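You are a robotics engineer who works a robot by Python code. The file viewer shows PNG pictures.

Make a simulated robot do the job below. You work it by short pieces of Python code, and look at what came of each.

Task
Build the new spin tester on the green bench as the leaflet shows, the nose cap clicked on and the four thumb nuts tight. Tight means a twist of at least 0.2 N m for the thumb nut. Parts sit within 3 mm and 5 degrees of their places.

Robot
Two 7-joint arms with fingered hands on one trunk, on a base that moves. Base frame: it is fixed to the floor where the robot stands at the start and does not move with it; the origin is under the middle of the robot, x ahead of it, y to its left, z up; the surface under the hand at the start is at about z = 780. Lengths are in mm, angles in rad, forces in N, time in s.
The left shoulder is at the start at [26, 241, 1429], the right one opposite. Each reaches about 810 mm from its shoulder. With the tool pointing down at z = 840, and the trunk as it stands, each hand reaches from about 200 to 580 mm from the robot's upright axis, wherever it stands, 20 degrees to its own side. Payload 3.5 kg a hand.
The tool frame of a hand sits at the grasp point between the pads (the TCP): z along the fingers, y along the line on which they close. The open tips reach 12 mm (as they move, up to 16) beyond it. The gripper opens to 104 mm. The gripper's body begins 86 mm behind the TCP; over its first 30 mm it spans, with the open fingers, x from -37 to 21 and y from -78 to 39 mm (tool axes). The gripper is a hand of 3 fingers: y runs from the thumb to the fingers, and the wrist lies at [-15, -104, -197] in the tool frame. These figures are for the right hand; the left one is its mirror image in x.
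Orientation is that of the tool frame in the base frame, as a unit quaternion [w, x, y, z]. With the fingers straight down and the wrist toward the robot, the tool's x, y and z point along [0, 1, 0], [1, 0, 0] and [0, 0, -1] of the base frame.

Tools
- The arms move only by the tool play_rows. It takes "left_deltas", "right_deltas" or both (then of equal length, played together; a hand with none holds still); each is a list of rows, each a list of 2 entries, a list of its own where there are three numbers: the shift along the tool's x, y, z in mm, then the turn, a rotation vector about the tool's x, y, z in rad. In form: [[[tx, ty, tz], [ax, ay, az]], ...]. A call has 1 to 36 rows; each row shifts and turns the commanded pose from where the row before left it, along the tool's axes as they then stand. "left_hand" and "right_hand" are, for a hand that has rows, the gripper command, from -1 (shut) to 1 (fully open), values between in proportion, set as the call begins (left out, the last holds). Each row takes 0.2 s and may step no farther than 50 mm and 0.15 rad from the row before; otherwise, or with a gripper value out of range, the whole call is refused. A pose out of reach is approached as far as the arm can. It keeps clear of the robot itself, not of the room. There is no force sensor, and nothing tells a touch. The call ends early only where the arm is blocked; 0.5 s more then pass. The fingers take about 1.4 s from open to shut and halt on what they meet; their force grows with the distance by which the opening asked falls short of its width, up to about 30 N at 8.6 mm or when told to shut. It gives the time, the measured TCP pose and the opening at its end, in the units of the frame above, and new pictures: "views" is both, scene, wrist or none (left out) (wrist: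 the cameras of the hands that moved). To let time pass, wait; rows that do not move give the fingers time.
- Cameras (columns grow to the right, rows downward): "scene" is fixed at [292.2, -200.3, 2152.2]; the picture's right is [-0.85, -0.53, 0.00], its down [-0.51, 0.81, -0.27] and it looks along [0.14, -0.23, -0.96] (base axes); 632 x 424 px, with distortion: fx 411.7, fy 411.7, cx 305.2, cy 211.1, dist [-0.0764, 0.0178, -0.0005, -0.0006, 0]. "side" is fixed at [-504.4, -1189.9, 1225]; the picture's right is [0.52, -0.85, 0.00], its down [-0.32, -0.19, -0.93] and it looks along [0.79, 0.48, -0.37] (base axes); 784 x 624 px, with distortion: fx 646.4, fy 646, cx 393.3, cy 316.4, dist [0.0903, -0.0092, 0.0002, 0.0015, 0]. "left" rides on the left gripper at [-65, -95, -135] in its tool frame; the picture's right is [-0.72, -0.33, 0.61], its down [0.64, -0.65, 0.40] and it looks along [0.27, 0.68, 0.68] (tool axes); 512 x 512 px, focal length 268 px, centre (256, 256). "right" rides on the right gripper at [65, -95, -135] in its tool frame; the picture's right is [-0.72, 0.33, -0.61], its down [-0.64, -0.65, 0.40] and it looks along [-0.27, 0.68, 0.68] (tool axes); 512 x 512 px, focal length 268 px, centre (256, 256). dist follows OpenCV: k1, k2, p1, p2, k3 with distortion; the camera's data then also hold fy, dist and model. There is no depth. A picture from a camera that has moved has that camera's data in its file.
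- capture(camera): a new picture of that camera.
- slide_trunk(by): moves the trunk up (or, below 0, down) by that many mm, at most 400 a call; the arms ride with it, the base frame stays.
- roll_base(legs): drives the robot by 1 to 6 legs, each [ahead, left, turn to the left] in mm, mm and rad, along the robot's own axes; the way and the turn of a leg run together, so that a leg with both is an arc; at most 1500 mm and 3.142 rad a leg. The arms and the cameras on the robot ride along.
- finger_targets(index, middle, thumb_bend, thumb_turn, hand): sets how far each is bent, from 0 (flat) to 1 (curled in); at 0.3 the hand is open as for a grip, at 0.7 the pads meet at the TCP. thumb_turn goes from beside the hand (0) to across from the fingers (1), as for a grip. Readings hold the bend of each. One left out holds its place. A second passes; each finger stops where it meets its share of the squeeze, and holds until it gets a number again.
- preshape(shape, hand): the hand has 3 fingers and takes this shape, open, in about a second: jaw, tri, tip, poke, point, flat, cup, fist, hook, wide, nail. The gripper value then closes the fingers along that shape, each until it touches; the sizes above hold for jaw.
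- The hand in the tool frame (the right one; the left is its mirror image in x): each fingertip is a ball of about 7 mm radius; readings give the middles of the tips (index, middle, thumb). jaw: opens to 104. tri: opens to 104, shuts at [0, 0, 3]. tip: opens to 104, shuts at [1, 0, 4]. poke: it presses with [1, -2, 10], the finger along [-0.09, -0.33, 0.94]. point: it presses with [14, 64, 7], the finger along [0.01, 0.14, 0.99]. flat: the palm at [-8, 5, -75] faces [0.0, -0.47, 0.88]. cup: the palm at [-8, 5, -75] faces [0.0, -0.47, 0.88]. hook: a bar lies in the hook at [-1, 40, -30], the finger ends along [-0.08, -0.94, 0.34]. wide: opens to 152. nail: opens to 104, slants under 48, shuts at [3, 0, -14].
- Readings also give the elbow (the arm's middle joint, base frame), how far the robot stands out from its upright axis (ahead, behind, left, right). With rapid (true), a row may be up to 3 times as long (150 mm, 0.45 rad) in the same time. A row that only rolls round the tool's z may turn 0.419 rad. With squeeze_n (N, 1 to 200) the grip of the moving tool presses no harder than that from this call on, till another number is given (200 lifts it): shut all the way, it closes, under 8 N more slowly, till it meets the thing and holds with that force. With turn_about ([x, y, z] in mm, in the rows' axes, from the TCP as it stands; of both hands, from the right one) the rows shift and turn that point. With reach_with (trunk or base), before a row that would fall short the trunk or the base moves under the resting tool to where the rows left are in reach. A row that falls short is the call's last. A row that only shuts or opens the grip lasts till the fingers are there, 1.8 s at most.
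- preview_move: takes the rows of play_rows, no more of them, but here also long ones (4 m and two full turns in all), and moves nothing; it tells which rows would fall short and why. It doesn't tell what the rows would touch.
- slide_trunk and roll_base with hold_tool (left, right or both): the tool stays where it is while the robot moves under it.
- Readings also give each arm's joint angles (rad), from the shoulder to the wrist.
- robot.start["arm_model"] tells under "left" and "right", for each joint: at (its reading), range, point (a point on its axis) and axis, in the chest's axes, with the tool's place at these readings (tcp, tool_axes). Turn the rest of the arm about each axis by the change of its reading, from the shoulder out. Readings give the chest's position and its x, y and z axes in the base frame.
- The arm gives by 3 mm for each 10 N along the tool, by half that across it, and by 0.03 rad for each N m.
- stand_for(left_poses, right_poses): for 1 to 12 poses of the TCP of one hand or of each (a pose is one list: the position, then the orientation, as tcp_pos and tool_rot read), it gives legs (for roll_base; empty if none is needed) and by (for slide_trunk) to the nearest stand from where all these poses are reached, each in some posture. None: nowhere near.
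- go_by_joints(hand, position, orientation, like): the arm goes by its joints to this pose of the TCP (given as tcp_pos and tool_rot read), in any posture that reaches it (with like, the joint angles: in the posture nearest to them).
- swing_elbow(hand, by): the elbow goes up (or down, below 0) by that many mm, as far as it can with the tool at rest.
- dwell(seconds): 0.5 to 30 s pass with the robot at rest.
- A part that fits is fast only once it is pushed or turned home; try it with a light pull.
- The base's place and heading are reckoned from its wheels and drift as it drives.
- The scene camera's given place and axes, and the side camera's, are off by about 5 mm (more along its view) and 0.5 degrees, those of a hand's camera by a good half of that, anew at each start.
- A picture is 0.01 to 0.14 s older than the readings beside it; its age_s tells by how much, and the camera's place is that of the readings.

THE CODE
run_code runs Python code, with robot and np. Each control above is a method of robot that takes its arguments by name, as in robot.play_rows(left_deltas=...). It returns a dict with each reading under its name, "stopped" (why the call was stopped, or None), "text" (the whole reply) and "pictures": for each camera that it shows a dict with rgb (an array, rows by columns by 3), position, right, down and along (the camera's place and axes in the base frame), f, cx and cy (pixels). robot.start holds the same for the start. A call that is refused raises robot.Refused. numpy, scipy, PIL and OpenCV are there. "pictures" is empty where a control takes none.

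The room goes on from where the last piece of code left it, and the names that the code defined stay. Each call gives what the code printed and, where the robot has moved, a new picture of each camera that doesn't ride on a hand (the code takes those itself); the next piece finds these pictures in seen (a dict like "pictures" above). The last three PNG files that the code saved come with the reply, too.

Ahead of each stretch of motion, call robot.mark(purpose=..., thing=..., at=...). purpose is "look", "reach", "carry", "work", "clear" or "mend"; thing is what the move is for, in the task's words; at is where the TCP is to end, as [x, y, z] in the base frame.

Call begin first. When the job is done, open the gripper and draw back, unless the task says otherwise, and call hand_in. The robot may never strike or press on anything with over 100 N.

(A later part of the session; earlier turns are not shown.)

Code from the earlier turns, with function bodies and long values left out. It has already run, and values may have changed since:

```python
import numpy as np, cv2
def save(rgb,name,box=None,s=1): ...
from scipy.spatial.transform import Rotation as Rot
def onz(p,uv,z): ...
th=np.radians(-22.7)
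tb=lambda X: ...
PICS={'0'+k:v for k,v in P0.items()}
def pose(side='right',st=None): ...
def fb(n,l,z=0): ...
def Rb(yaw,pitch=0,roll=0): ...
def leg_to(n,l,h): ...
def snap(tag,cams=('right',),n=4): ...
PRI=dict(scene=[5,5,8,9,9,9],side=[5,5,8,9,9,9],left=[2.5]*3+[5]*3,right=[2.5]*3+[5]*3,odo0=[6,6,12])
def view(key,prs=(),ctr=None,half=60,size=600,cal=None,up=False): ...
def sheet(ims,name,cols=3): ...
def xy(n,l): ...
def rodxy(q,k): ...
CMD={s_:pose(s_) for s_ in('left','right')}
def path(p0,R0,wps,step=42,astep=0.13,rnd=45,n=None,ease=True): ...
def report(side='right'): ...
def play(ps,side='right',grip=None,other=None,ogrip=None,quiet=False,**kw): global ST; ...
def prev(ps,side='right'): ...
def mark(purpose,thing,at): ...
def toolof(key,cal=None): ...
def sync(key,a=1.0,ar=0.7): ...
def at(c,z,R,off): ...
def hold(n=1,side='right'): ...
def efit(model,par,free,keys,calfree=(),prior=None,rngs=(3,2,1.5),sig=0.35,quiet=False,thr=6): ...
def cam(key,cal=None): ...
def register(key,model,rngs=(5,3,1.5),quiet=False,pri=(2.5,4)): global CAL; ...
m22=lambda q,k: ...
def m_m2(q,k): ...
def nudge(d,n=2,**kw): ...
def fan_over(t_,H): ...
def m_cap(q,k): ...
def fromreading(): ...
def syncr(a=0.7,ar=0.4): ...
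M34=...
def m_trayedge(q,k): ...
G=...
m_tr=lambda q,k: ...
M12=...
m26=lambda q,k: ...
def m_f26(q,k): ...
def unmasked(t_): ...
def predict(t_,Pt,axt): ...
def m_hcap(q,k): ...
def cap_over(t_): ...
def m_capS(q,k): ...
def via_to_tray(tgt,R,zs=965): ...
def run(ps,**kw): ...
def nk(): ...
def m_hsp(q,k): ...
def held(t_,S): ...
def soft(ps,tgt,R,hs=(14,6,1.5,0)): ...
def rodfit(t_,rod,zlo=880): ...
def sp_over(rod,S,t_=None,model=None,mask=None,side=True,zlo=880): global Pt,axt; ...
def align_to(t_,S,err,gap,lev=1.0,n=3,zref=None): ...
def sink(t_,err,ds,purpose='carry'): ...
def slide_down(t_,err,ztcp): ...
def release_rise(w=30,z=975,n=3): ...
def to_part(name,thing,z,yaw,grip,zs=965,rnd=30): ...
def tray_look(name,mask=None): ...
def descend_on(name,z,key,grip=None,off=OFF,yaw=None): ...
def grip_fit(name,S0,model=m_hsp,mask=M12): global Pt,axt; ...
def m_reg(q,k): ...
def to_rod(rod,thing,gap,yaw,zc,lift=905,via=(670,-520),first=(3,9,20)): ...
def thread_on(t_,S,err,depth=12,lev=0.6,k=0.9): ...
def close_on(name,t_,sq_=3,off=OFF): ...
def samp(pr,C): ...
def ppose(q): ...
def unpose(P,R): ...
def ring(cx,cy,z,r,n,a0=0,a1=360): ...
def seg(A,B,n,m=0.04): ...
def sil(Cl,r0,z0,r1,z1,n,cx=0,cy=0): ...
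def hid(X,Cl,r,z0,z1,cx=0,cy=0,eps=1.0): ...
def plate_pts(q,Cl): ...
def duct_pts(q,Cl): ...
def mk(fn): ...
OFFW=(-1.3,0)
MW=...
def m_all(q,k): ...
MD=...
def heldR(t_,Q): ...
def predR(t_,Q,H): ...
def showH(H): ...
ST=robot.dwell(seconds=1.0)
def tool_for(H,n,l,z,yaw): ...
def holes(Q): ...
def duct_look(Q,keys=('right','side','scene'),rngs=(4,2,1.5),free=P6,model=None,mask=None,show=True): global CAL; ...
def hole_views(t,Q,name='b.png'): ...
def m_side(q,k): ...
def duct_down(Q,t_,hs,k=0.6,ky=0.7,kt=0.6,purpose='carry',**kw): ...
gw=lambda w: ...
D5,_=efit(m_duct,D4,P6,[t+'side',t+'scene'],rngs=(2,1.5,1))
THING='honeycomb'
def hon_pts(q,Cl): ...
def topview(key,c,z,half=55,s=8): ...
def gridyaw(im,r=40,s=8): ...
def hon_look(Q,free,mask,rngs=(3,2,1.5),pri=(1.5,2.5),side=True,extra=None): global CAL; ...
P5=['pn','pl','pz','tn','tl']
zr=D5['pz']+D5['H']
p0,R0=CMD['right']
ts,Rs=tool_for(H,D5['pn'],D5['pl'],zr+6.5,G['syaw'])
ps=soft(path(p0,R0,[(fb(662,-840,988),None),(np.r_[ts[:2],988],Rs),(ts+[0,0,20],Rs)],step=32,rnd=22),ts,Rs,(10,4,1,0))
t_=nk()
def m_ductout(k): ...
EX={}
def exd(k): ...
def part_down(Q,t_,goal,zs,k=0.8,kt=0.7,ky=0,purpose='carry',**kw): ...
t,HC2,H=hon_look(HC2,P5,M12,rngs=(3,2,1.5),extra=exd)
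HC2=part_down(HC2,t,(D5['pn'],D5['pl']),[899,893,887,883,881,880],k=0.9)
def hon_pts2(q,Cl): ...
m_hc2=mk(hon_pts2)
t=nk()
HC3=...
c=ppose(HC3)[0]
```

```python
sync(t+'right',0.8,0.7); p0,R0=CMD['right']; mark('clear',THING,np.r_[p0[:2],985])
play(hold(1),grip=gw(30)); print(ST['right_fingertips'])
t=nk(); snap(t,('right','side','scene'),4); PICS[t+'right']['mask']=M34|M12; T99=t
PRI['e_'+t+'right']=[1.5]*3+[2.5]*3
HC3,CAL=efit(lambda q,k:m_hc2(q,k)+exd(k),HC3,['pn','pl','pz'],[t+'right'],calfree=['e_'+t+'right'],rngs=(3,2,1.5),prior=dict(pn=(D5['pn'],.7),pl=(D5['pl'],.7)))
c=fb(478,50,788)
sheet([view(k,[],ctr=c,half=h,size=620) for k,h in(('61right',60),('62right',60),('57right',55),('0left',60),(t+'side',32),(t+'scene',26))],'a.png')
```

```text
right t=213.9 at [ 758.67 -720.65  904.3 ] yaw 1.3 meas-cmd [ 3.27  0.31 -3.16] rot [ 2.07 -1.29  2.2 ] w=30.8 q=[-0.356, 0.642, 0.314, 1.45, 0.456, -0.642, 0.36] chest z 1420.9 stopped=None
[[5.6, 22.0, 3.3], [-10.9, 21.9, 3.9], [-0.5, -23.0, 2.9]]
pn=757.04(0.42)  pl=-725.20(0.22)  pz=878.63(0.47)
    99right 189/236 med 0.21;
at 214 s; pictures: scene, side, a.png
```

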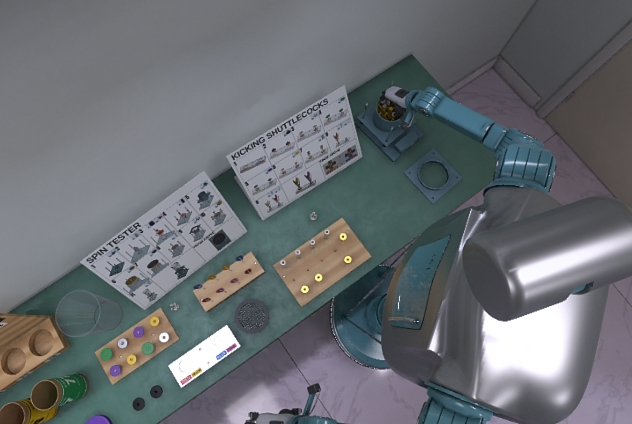

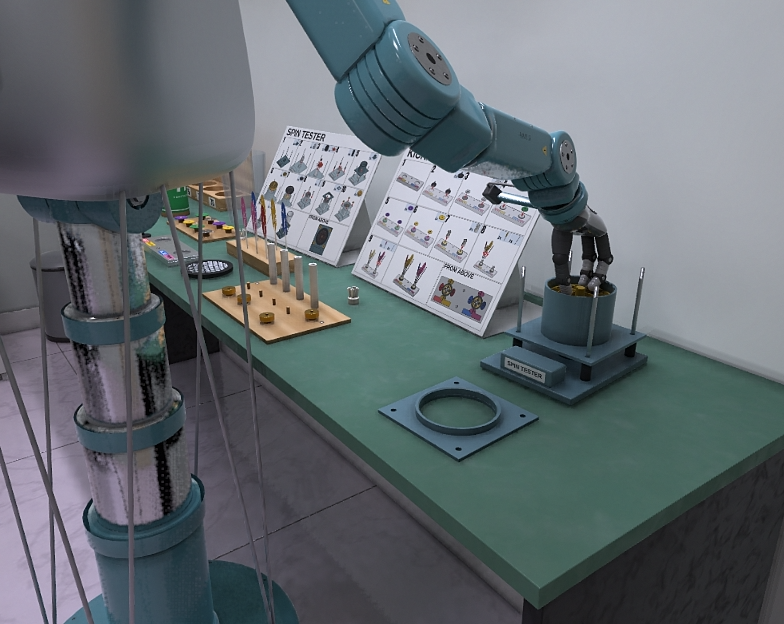

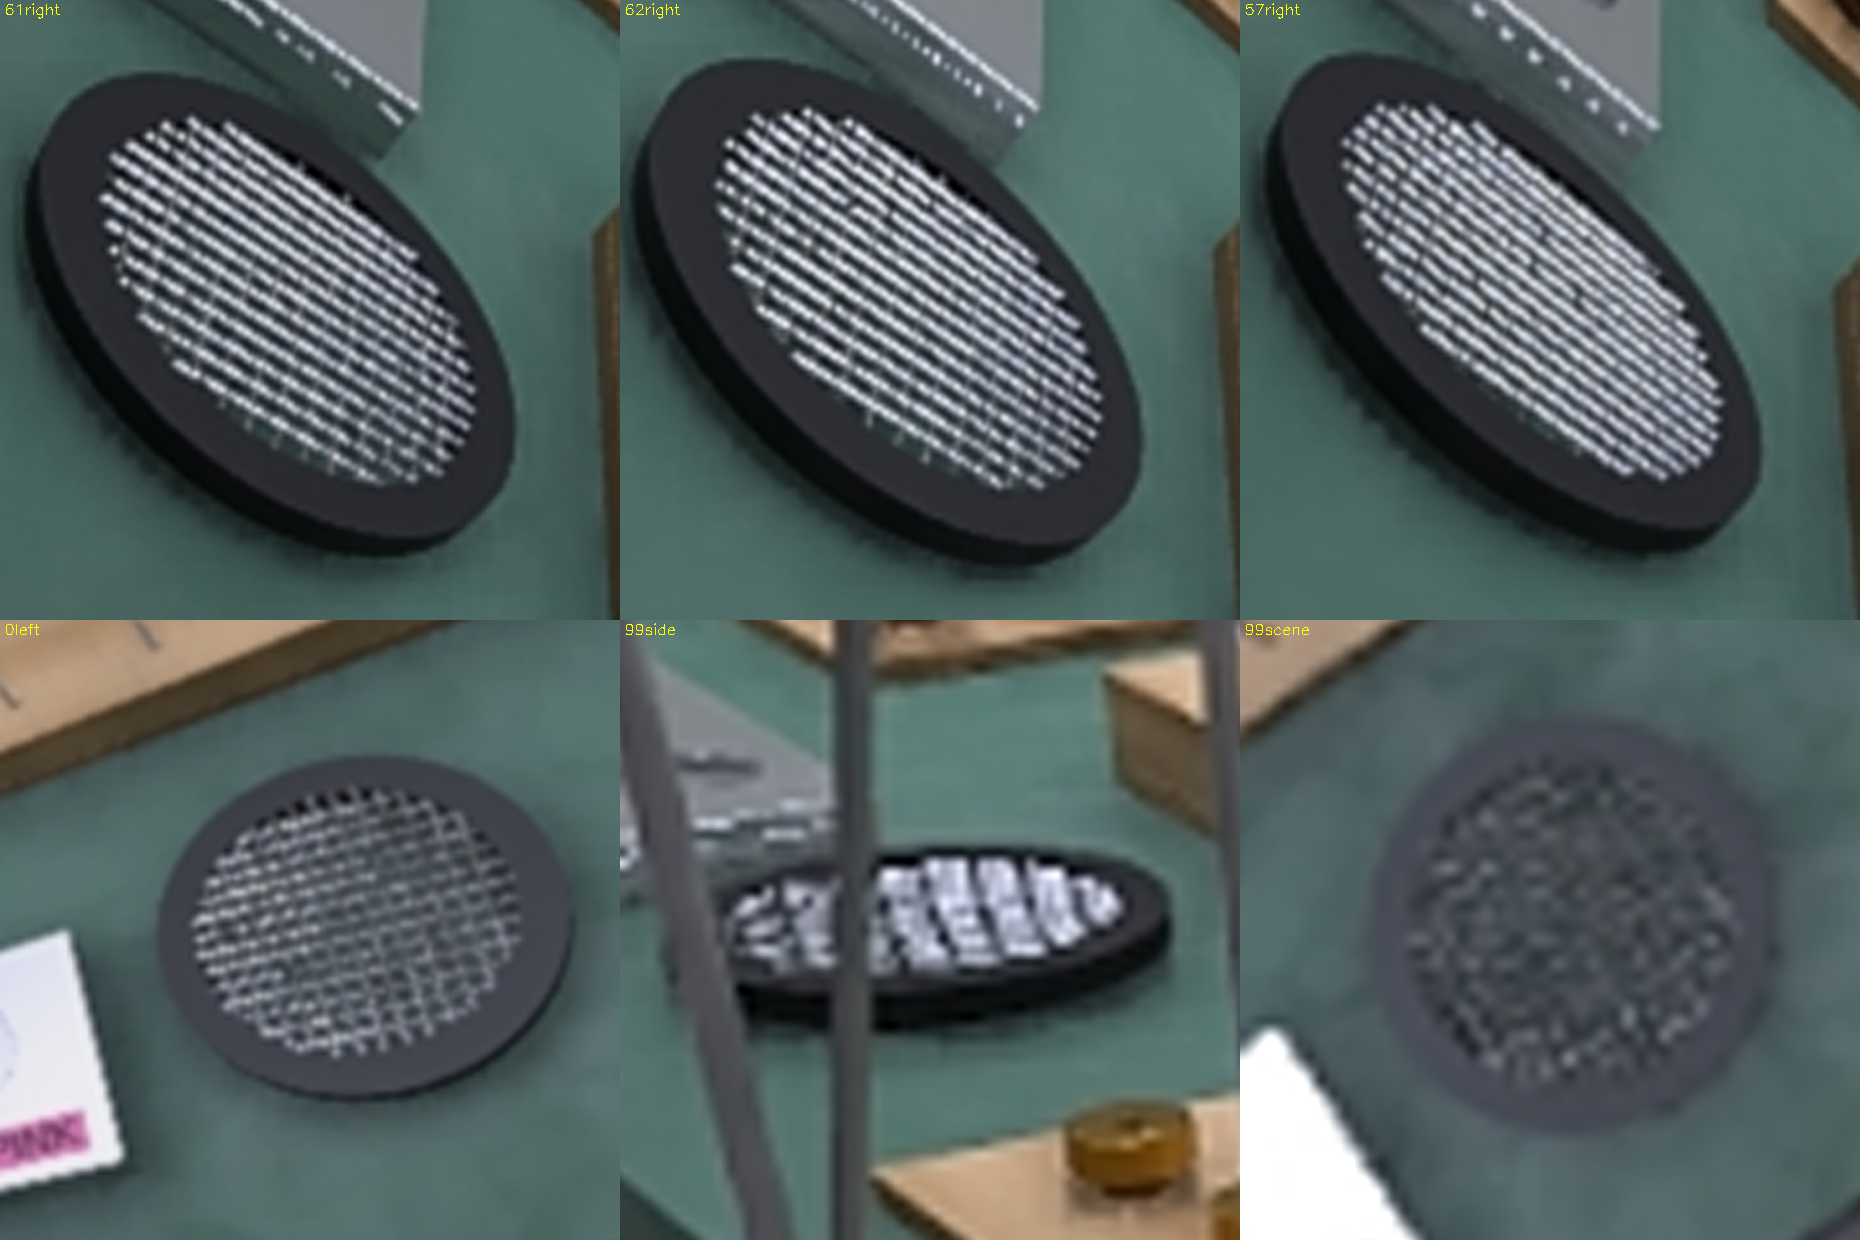

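```python
def scr_pts(q,Cl):
    a=np.degrees(np.arctan2(Cl[1],Cl[0])); B=[]
    steep=Cl[2]>3*np.linalg.norm(Cl[:2])
    B=[ring(0,0,q['H'],q['ro'],48)]
    if not steep: B+=[ring(0,0,q['sp'],q['ro'],20,a-70,a+70)]
    return [],B,None
m_sc=mk(scr_pts)
SC=dict(pn=478,pl=50,pz=784,yaw=0,tn=0,tl=0,ro=53,H=10,sp=4)
ks=['61right','62right','57right','56right','50right','49right',T99+'side',T99+'scene']
SC,_=efit(m_sc,SC,['pn','pl','ro','H'],ks,rngs=(6,4,2))
SC,_=efit(m_sc,SC,['pn','pl','ro','H','sp'],ks,rngs=(2,1.5,1))
c=ppose(SC)[0]+[0,0,6]
sheet([view(k,m_sc(SC,k),ctr=c,half=h,size=620) for k,h in(('61right',60),('62right',60),('57right',55),('0left',60),(t+'side',32),(t+'scene',26))],'a.png')
save(topview(T99+'scene',(480,60),790,half=220,s=2),'b.png')
```

```text
pn=475.91(0.10)  pl=51.56(0.23)  ro=56.31(0.10)  H=5.69(0.15)
    61right 68/68 med 0.70;    62right 68/68 med 0.51;    57right 68/68 med 0.30;    56right 68/68 med 0.43;    50right 63/68 med 0.67;    49right 68/68 med 0.34;    99side 58/68 med 0.89;    99scene 37/48 med 1.08;
pn=473.40(0.11)  pl=43.13(0.32)  ro=54.83(0.08)  H=10.30(0.19)  sp=10.25(0.20)
    61right 68/68 med 0.07;    62right 66/68 med 0.12;    57right 67/68 med 0.15;    56right 67/68 med 0.09;    50right 68/68 med 0.09;    49right 68/68 med 0.07;    99side 56/68 med 0.15;    99scene 44/48 med 0.34;
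at 214 s; pictures: a.png, b.png
```

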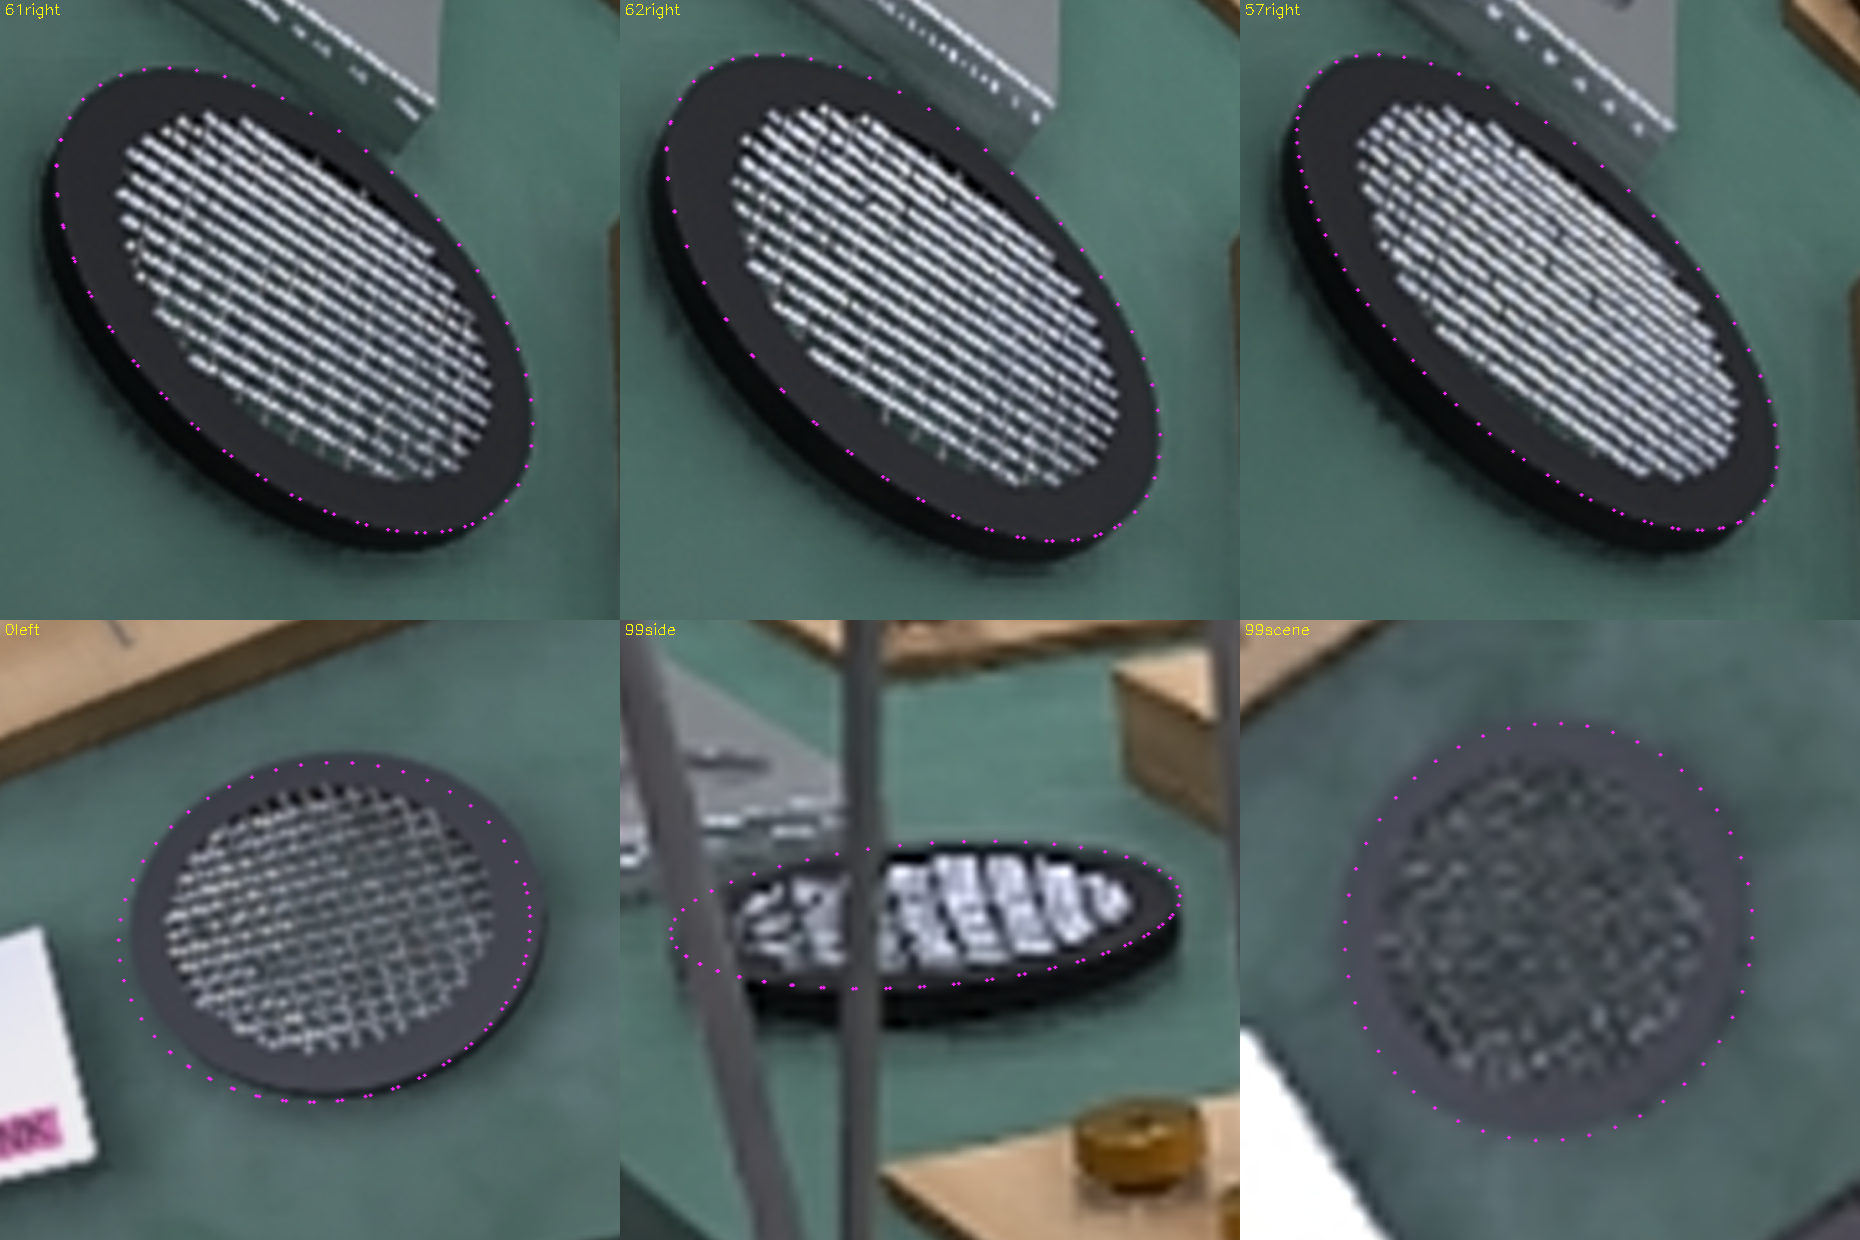

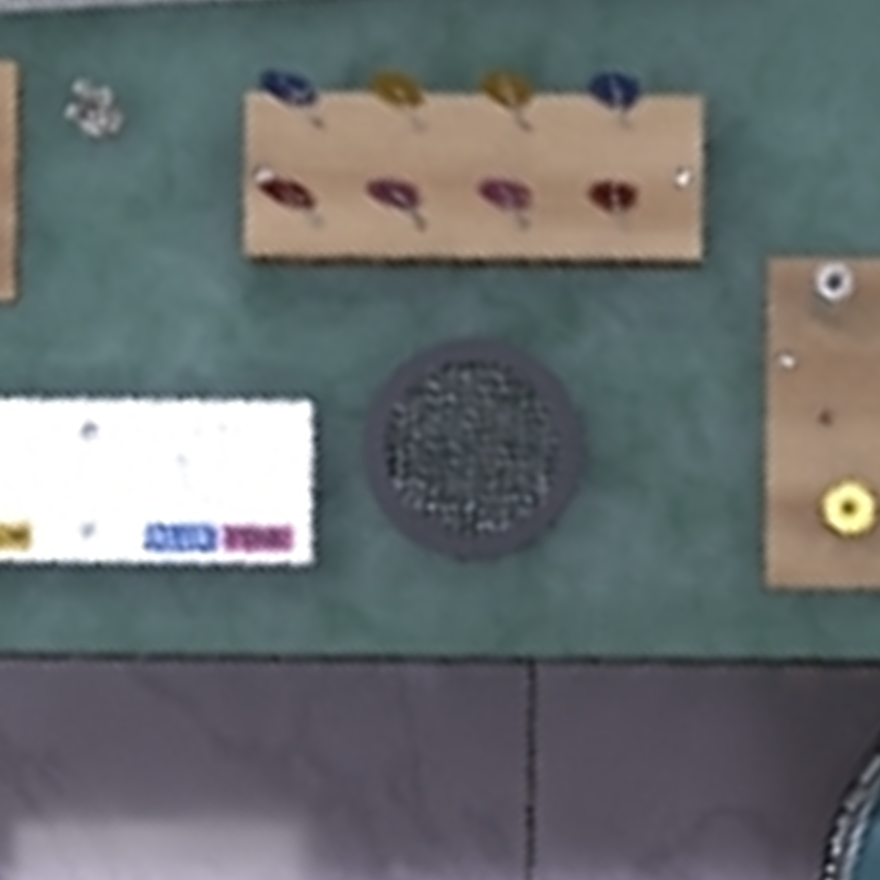

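```python
SC['sp']=3.5
SC,_=efit(m_sc,SC,['pn','pl','ro','H','sp'],ks,rngs=(2,1.5,1))
a=topview('61right',(SC['pn'],SC['pl']),794); b=topview('0left',(SC['pn'],SC['pl']),794); print(gridyaw(a,35),gridyaw(b,35))
sheet([a,b],'a.png')
p0,R0=CMD['right']
for yaw in(15,25,35,45):
    for sh in(150,190,230,270):
        R=Rb(yaw); g=at(xy(SC['pn'],SC['pl']-sh),792,R,OFFW)
        ps=path(p0,R0,[(np.r_[p0[:2],985],None),(fb(620,-500,985),Rb(15)),(g+[0,0,130],R),(g,R)],step=49)
        print(yaw,sh,prev(ps).split('\n')[0][:150])
```

```text
pn=473.46(0.11)  pl=43.23(0.33)  ro=54.82(0.08)  H=10.24(0.19)  sp=2.56(0.22)
    61right 68/68 med 0.09;    62right 66/68 med 0.12;    57right 66/68 med 0.13;    56right 68/68 med 0.08;    50right 67/68 med 0.10;    49right 68/68 med 0.07;    99side 53/68 med 0.16;    99scene 44/48 med 0.35;
(np.float64(87.0), np.float64(177.0)) (np.float64(86.5), np.float64(86.5))
15 150 right hand would fall short: row 17, 19, 20 (row 17: the arm would meet the robot's body; short by 35.0 mm and 0.0 rad; the last pose is in reach with
15 190 right hand would fall short: row 17, 19 (row 17: the arm would meet the robot's body; short by 22.0 mm and 0.0 rad; the last pose is in reach with the
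15 230 right hand would fall short: row 17 (row 17: the arm would meet the robot's body; short by 11.0 mm and 0.0 rad; another posture of the arm reaches the
15 270 every row is in reach
25 150 right hand would fall short: row 17, 19, 20 (row 17: the arm would meet the robot's body; short by 7.0 mm and 0.0 rad; the last pose is in reach with 
25 190 right hand would fall short: row 18 (row 18: the arm would meet the robot's body; short by 22.0 mm and 0.0 rad; the last pose is in reach with the tru
25 230 every row is in reach
25 270 every row is in reach
35 150 right hand would fall short: row 18, 19, 20 (row 18: the arm would meet the robot's body; short by 17.0 mm and 0.0 rad; the last pose is in reach with
35 190 right hand would fall short: row 18 (row 18: the arm would meet the robot's body; short by 5.0 mm and 0.0 rad; the last pose is in reach with the trun
35 230 every row is in reach
35 270 every row is in reach
45 150 right hand would fall short: row 19, 20 (row 19: the arm would meet the robot's body; short by 18.0 mm and 0.0 rad; the last pose is in reach with the
45 190 every row is in reach
45 230 every row is in reach
45 270 every row is in reach
at 214 s; pictures: scene, side, a.png
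```

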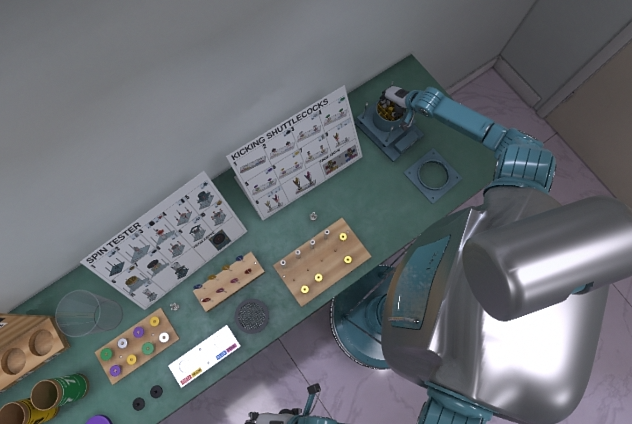

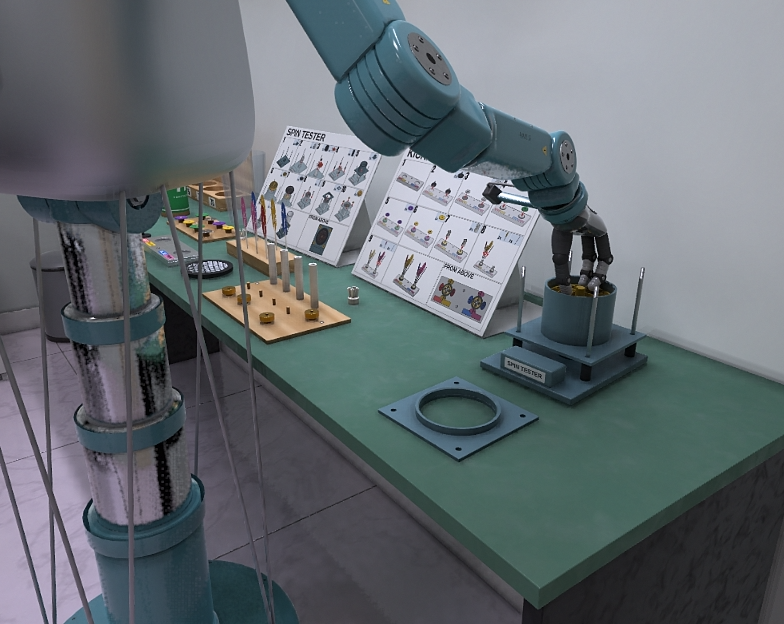

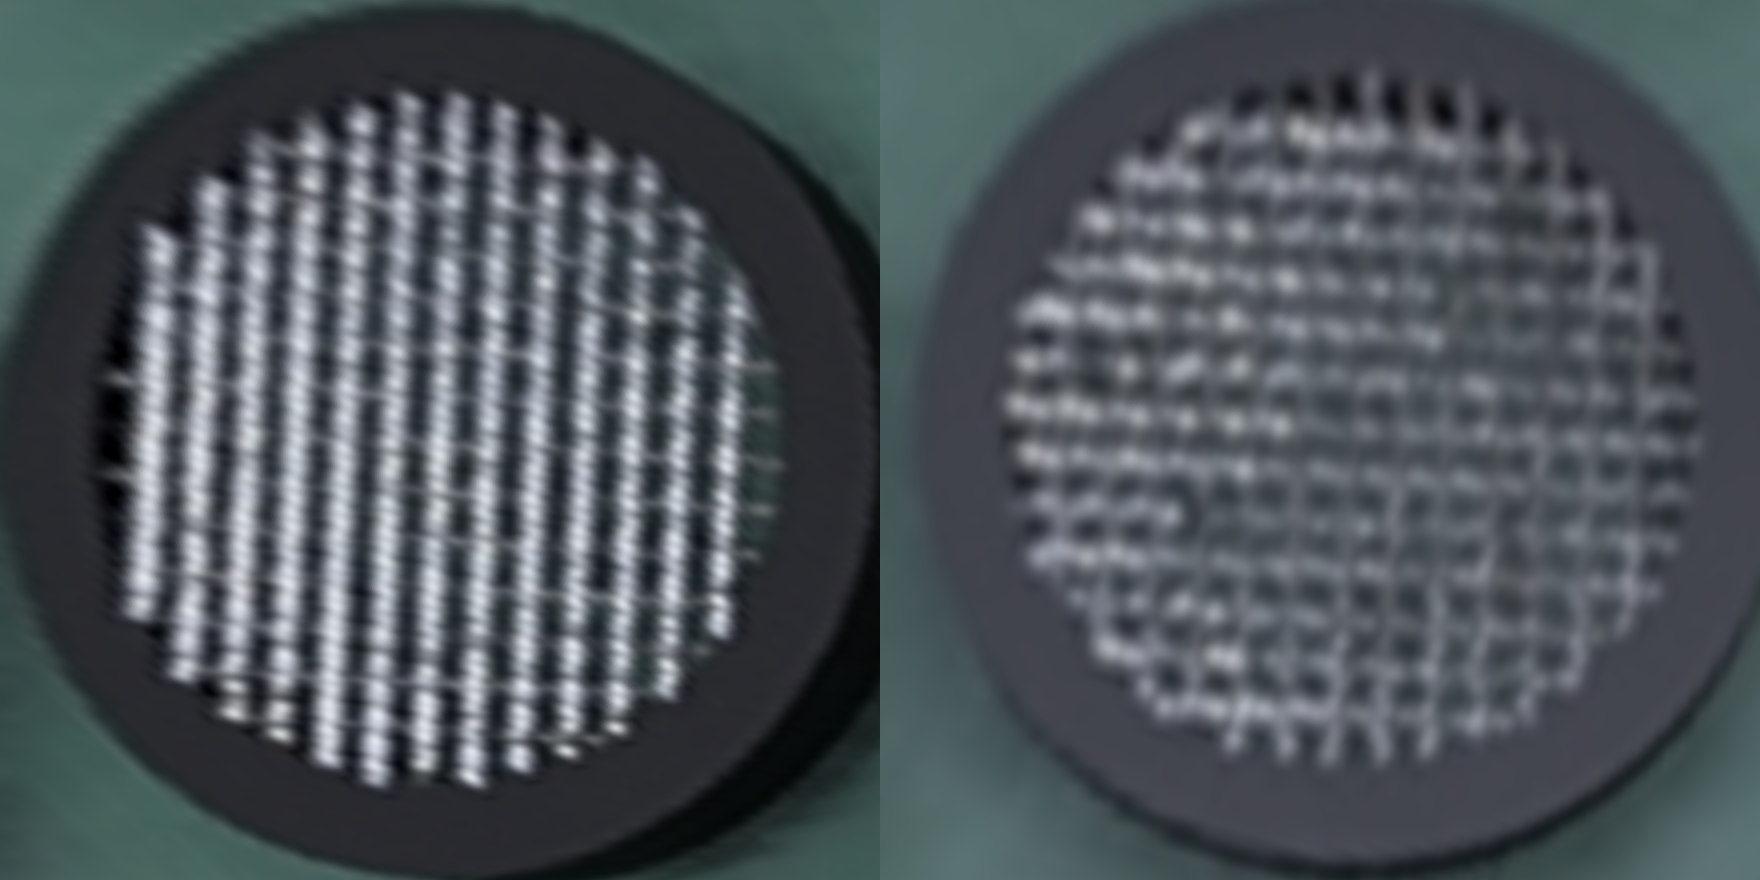

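```python
p=cam(T99+'side')
for uv in[(220,349),(200,355),(170,362),(218,330),(60,340),(526,600)]: print(uv,tb(onz(p,uv,0)).round())
save(p['rgb'],'a.png',box=(0,140,400,460),s=4)
x,y,a=ST['robot x, y, heading']; print(tb(np.array([x,y,0])),np.degrees(a-th),ST['stands out'])
SC['yaw']=-3.0; Rg=Rb(12); g=at(xy(SC['pn'],SC['pl']-300),905,Rg,OFFW); p0,R0=CMD['right']
ps=path(p0,R0,[(np.r_[p0[:2],992],None),(fb(640,-560,985),Rb(8)),(g+fb(20,-60,20),Rg),(g,Rg)],step=46,rnd=35)
print(len(ps),prev(ps+path(g,Rg,[(g-[0,0,113],Rg)])))
for p_,R in ps: print(tb(p_).round(),end=' ')
```

```text
(220, 349) [ 941. 1290.    0.]
(200, 355) [ 847. 1283.    0.]
(170, 362) [ 720. 1291.    0.]
(218, 330) [1018. 1501.    0.]
(60, 340) [ 405. 1812.    0.]
(526, 600) [ 972. -507.    0.]
[ 185.6  -389.01    0.  ] 32.440282517224 [362.0, 240.0, 458.0, 633.0]
16 every row is in reach
right fingertips at the last pose, as now bent (base frame): [[364.0, -418.0, 784.0], [361.0, -434.0, 784.0], [319.0, -415.0, 785.0]]
[ 755. -721.  929.] [ 754. -719.  972.] [ 734. -691.  991.] [ 709. -657.  989.] [ 684. -622.  988.] [ 659. -587.  986.] [ 635. -552.  982.] [ 613. -516.  974.] [ 592. -480.  965.] [ 570. -444.  956.] [ 549. -408.  948.] [ 527. -372.  939.] [ 505. -336.  930.] [ 488. -298.  919.] [ 478. -269.  910.] [ 473. -255.  905.]
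at 214 s; pictures: scene, side, a.png
```

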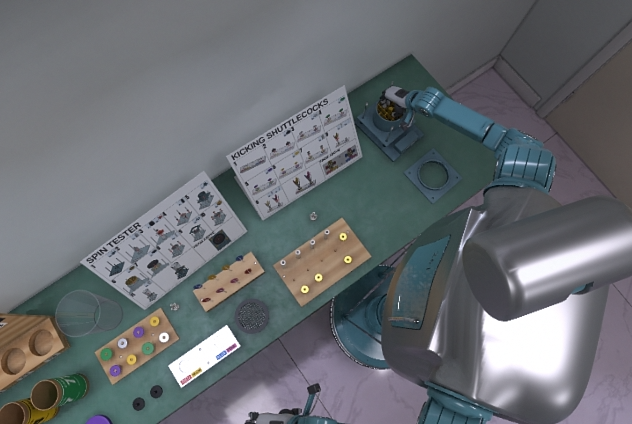

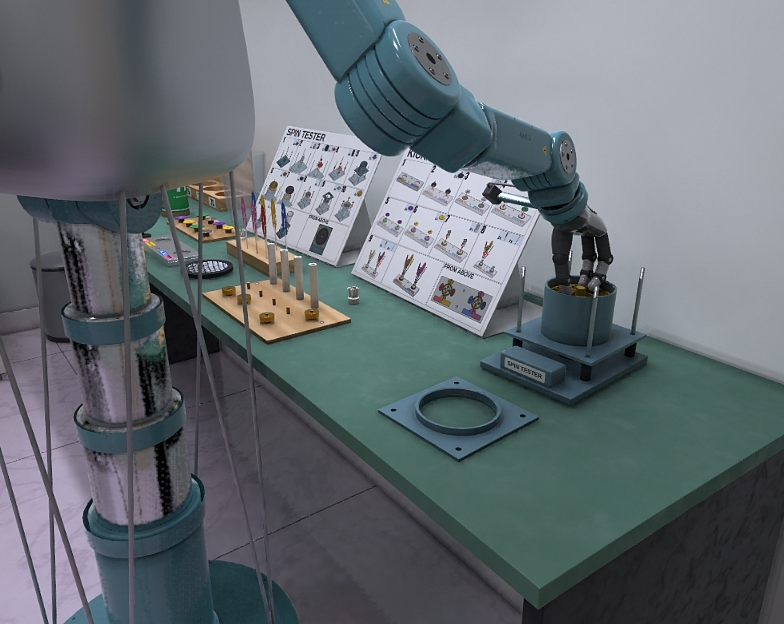

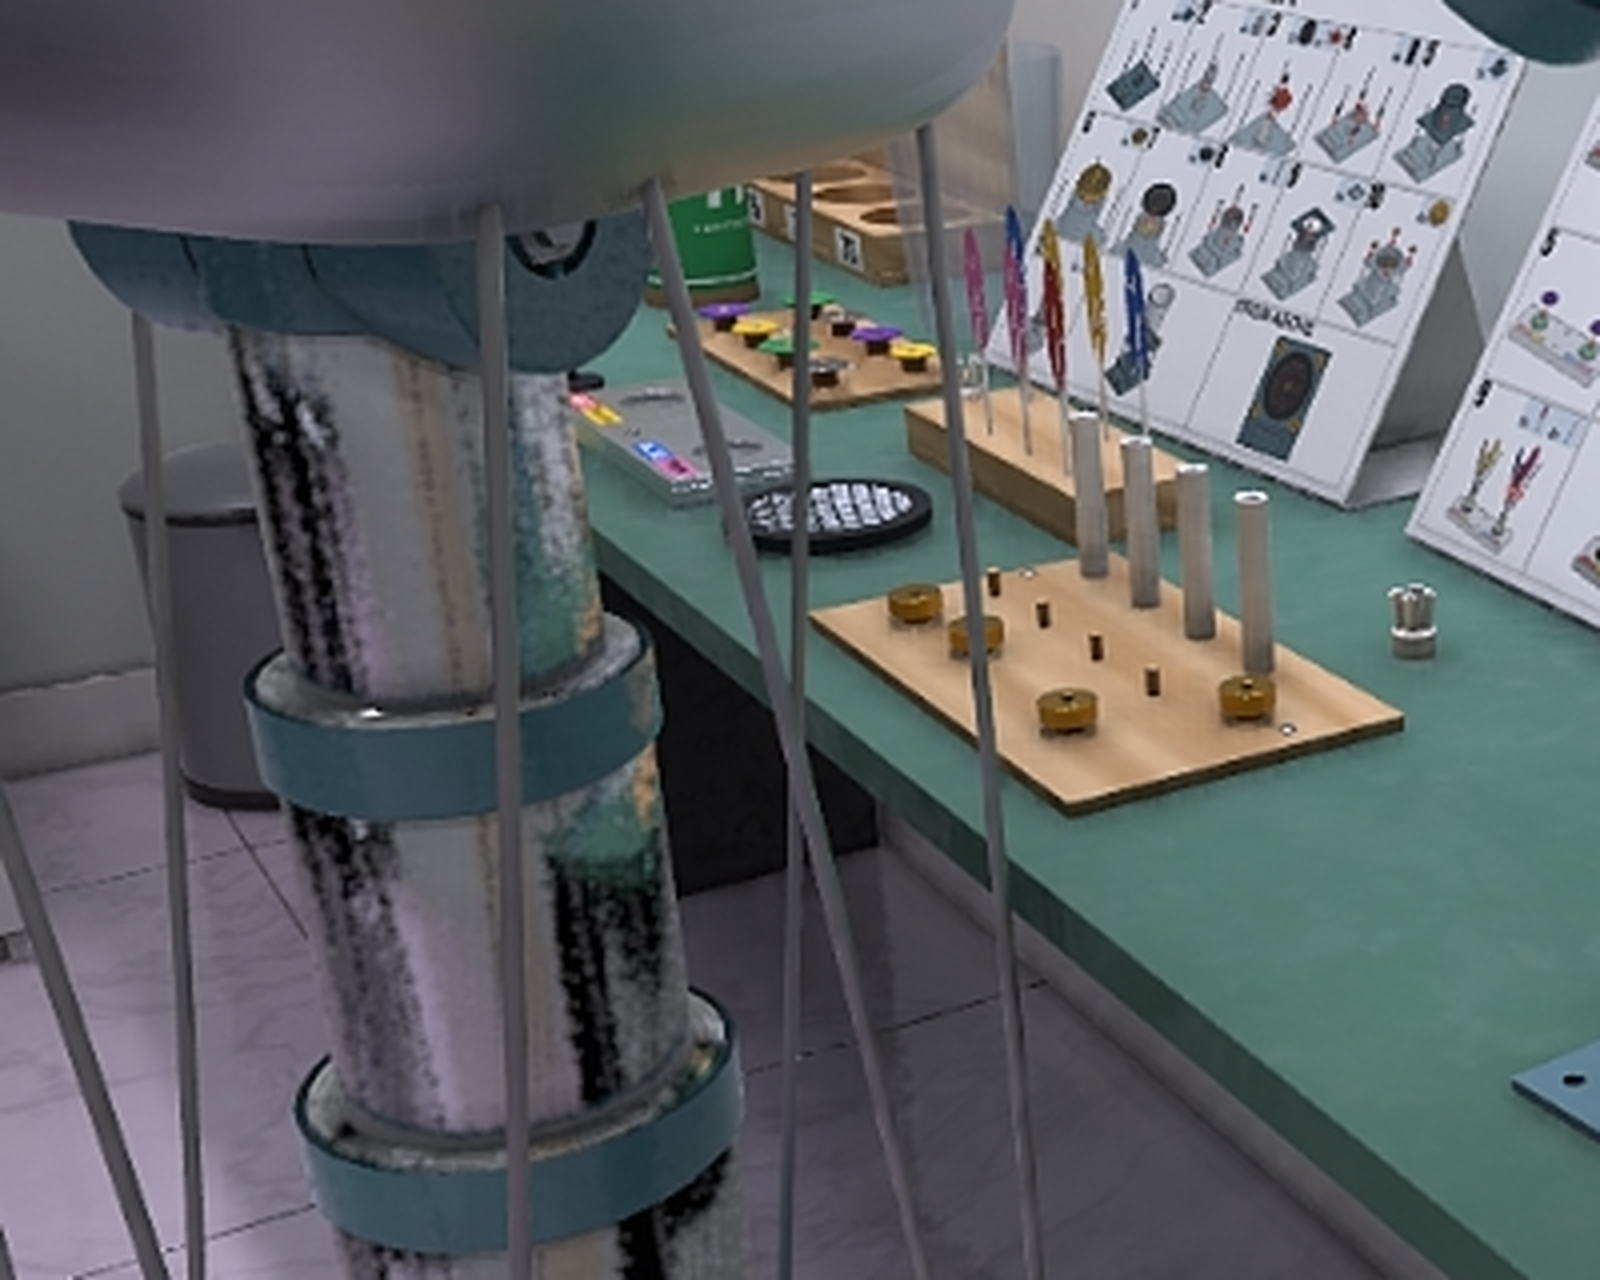

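```python
p0,R0=CMD['right']
run(path(p0,R0,[(np.r_[p0[:2],962],R0)],n=2,ease=False))
t=nk(); snap(t,('right',),3); PICS[t+'right']['mask']=M34; TH=t
THING='mesh screen'; p0,R0=CMD['right']
ps=path(p0,R0,[(np.r_[p0[:2],990]+fb(-10,12),None),(fb(640,-560,985),Rb(8)),(g+fb(20,-60,20),Rg),(g,Rg)],step=46,rnd=25)
mark('reach',THING,g+fb(0,300,-112)); run(ps,grip=gw(126))
t=nk(); snap(t,('right',),3); PICS[t+'right']['mask']=MD|MW; register(t+'right',m_tr); sync(t+'right',1,0.8)
BASE0=np.array(ST['robot x, y, heading']); b=tb(np.array([*BASE0[:2],0])); pa=pose('right')
ST=robot.roll_base(legs=[leg_to(b[0],b[1]+300,32.4)]); print(ST['stopped'],ST['robot x, y, heading'])
def after_drive(pa):
    pb=pose('right'); p,R=CMD['right']; Z=Rot.from_euler('z',ST['robot x, y, heading'][2]-BASE1[2]).as_matrix()
    for s in('right','left'):
        p,R=CMD[s]; CMD[s]=(np.r_[ST['robot x, y, heading'][:2],0]+Z@(p-np.r_[BASE1[:2],0]),Z@R)
    report()
BASE1=BASE0; after_drive(pa)
t=nk(); snap(t,('right','side','scene'),3); PICS[t+'right']['mask']=MD|MW
sheet([view(TH+'right',[],ctr=(220,330),half=130,size=900),view(t+'right',m_sc(SC,t+'right')+m_tr(G,t+'right'),ctr=(256,256),half=256,size=900)],'a.png')
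```

```text
right t=214.8 at [ 758.29 -718.96  958.4 ] yaw 1.2 meas-cmd [ 2.89  2.   -3.6 ] rot [ 1.06 -3.01 -0.57] w=30.6 q=[-0.449, 0.689, 0.412, 1.648, 0.49, -0.792, 0.403] chest z 1420.9 stopped=None
right t=218.1 at [ 475.47 -256.37  901.1 ] yaw 11.7 meas-cmd [ 2.28 -0.87 -3.9 ] rot [-7.17 -0.76 -5.83] w=126.1 q=[-0.045, 0.019, -0.829, 1.66, -0.641, -1.374, 1.236] chest z 1420.8 stopped=None

    101right 252/368 med 0.23;
e [ 0.81 -2.19 -0.87  3.5   0.04  0.34] tcp [ 473.07 -256.14  903.94]
None [135.2, -158.5, 0.161]
right t=220.4 at [475.03  37.74 899.4 ] yaw 11.5 meas-cmd [ 0.48  1.51 -4.54] rot [-2.08 -2.47  3.12] w=126.1 q=[-0.047, 0.017, -0.829, 1.658, -0.642, -1.372, 1.237] chest z 1420.2 stopped=None
at 220 s; pictures: scene, side, a.png
```

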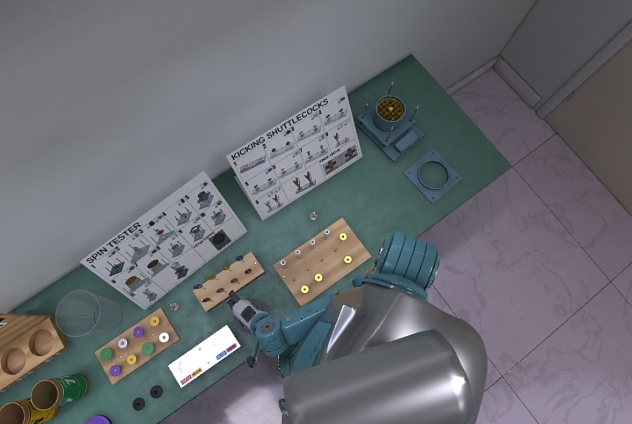

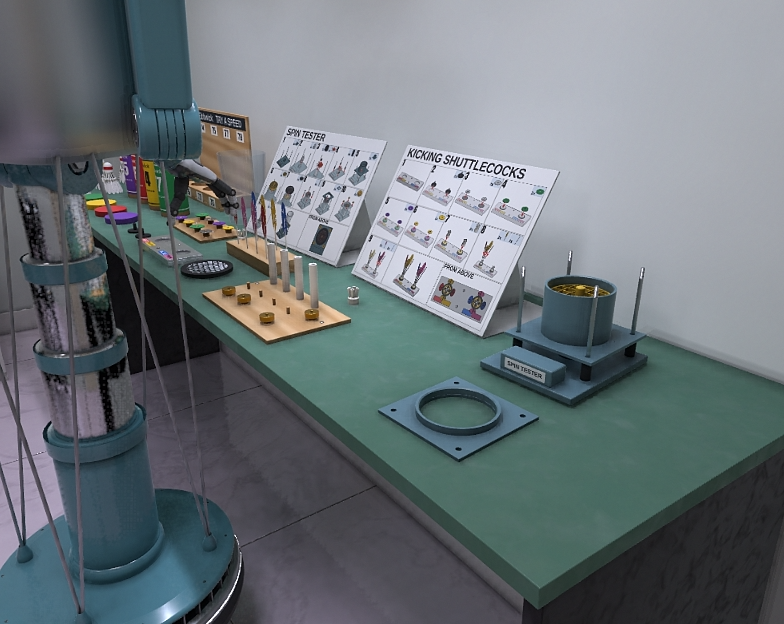

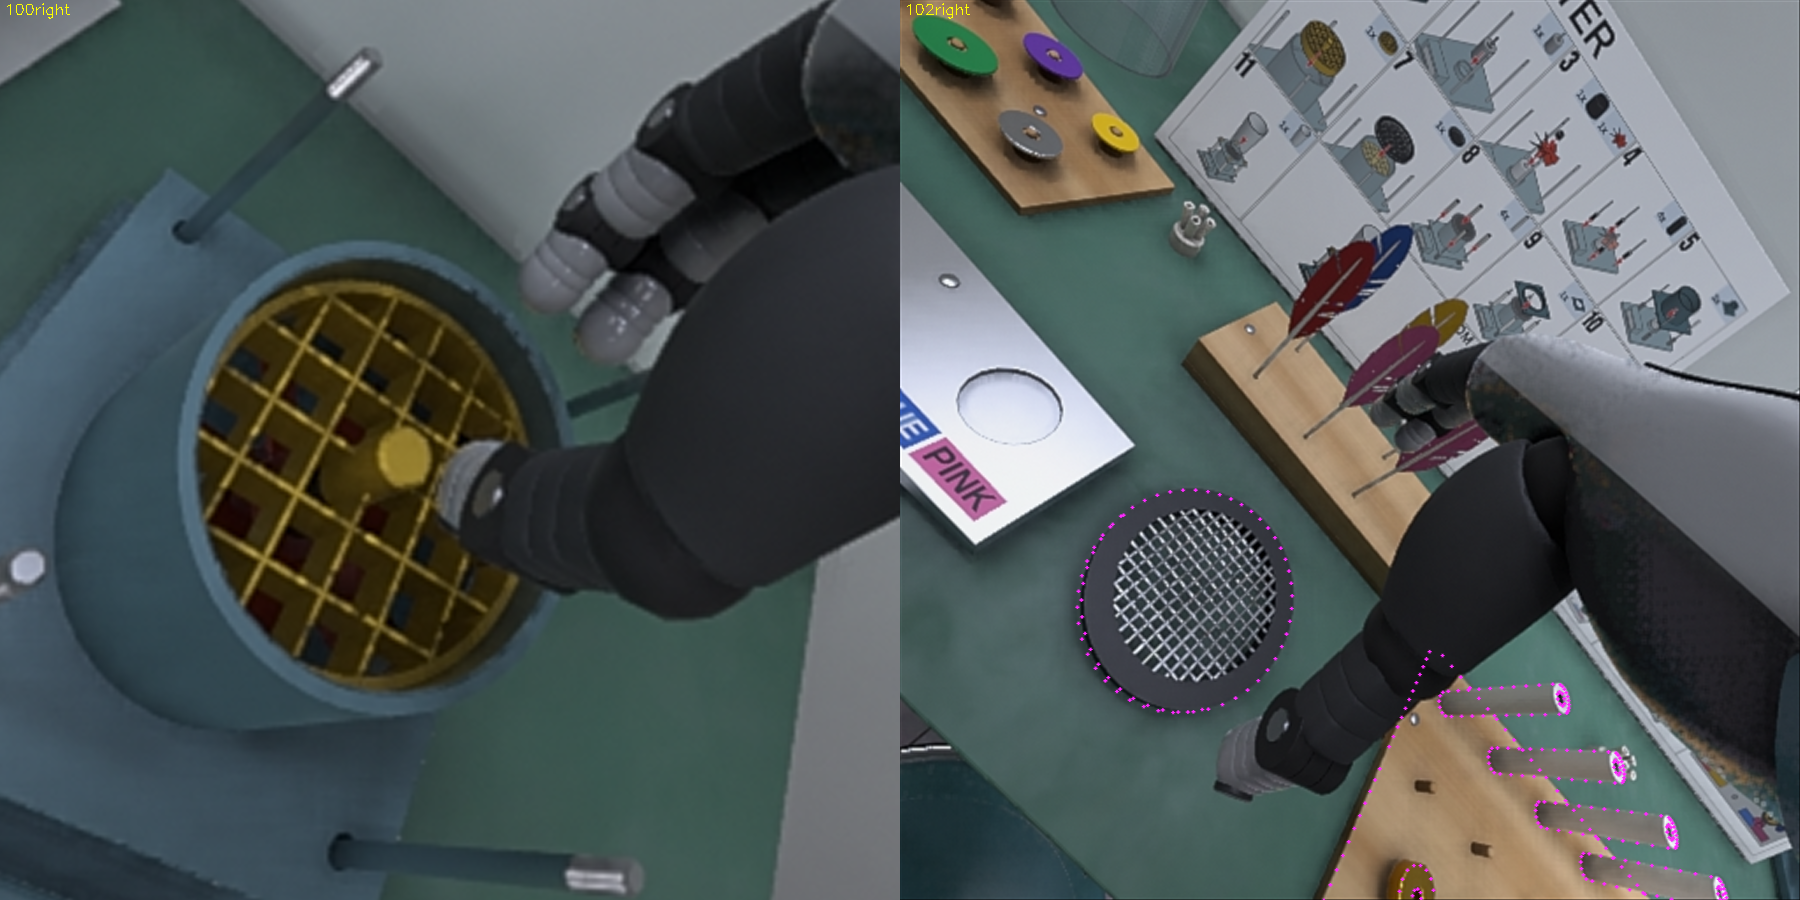

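```python
T102=t; PRI['e_'+t+'right']=[3]*3+[5]*3
m_sct=lambda q,k:m_sc(q,k)+(m_tr(G,k) if k==T102+'right' else [])
SC,CAL=efit(m_sct,SC,['pn','pl','ro','H','sp'],[t+'right','61right','62right','57right','56right',t+'side',T99+'scene'],calfree=['e_'+t+'right'],rngs=(3,2,1.5,1))
print(CAL['e_'+t+'right'],tb(toolof(t+'right')[0]))
sync(t+'right',1,0.8); p0,R0=CMD['right']
tg=at(xy(SC['pn'],SC['pl']),808,Rg,OFFW)
ps=soft(path(p0,R0,[(tg+[0,0,40],Rg),(tg+[0,0,14],Rg)],step=40,n=3,ease=False),tg,Rg,(6,1.5,0))
mark('reach',THING,tg-[0,0,15]); run(ps,grip=gw(122)); print(ST['right_fingertips'])
t=nk(); snap(t,('right','side'),3); PICS[t+'right']['mask']=MD|MW
register(t+'right',lambda q,k:m_sc(SC,k),pri=(2,2)); H=heldR(t,SC); print(H[0],H[1][:,2]*1000)
sheet([view(t+'right',m_sc(SC,t+'right'),ctr=(256,300),half=170,size=900),view(t+'side',m_sc(SC,t+'side'),ctr=ppose(SC)[0]+[0,0,25],half=45,size=900)],'a.png')
```

```text
pn=473.31(0.10)  pl=42.85(0.22)  ro=54.79(0.08)  H=10.46(0.15)  sp=2.85(0.18)
    102right 228/436 med 0.18;    61right 67/68 med 0.11;    62right 66/68 med 0.10;    57right 67/68 med 0.12;    56right 68/68 med 0.07;    102side 66/68 med 0.15;    99scene 39/48 med 0.32;
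[ 0.3   0.48 -0.37  1.25  3.92  2.65] [472.53  36.63 902.39]
right t=222.0 at [475.22  45.84 804.6 ] yaw 12.0 meas-cmd [ 2.18  1.72 -3.4 ] rot [-1.01 -6.24 -0.2 ] w=122.3 q=[0.061, -0.028, -0.897, 1.185, -0.679, -1.108, 1.522] chest z 1420.7 stopped=None
[[6.4, 66.9, -3.2], [-10.4, 68.1, -0.7], [0.1, -68.2, -3.7]]

    103right 40/68 med 0.08;
e [0.06 1.8  1.1  0.48 0.08 0.15] tcp [471.31  44.92 807.91]
[-2.39  1.48 23.91] [   -2.16     2.13 -1000.  ]
at 222 s; pictures: scene, side, a.png
```

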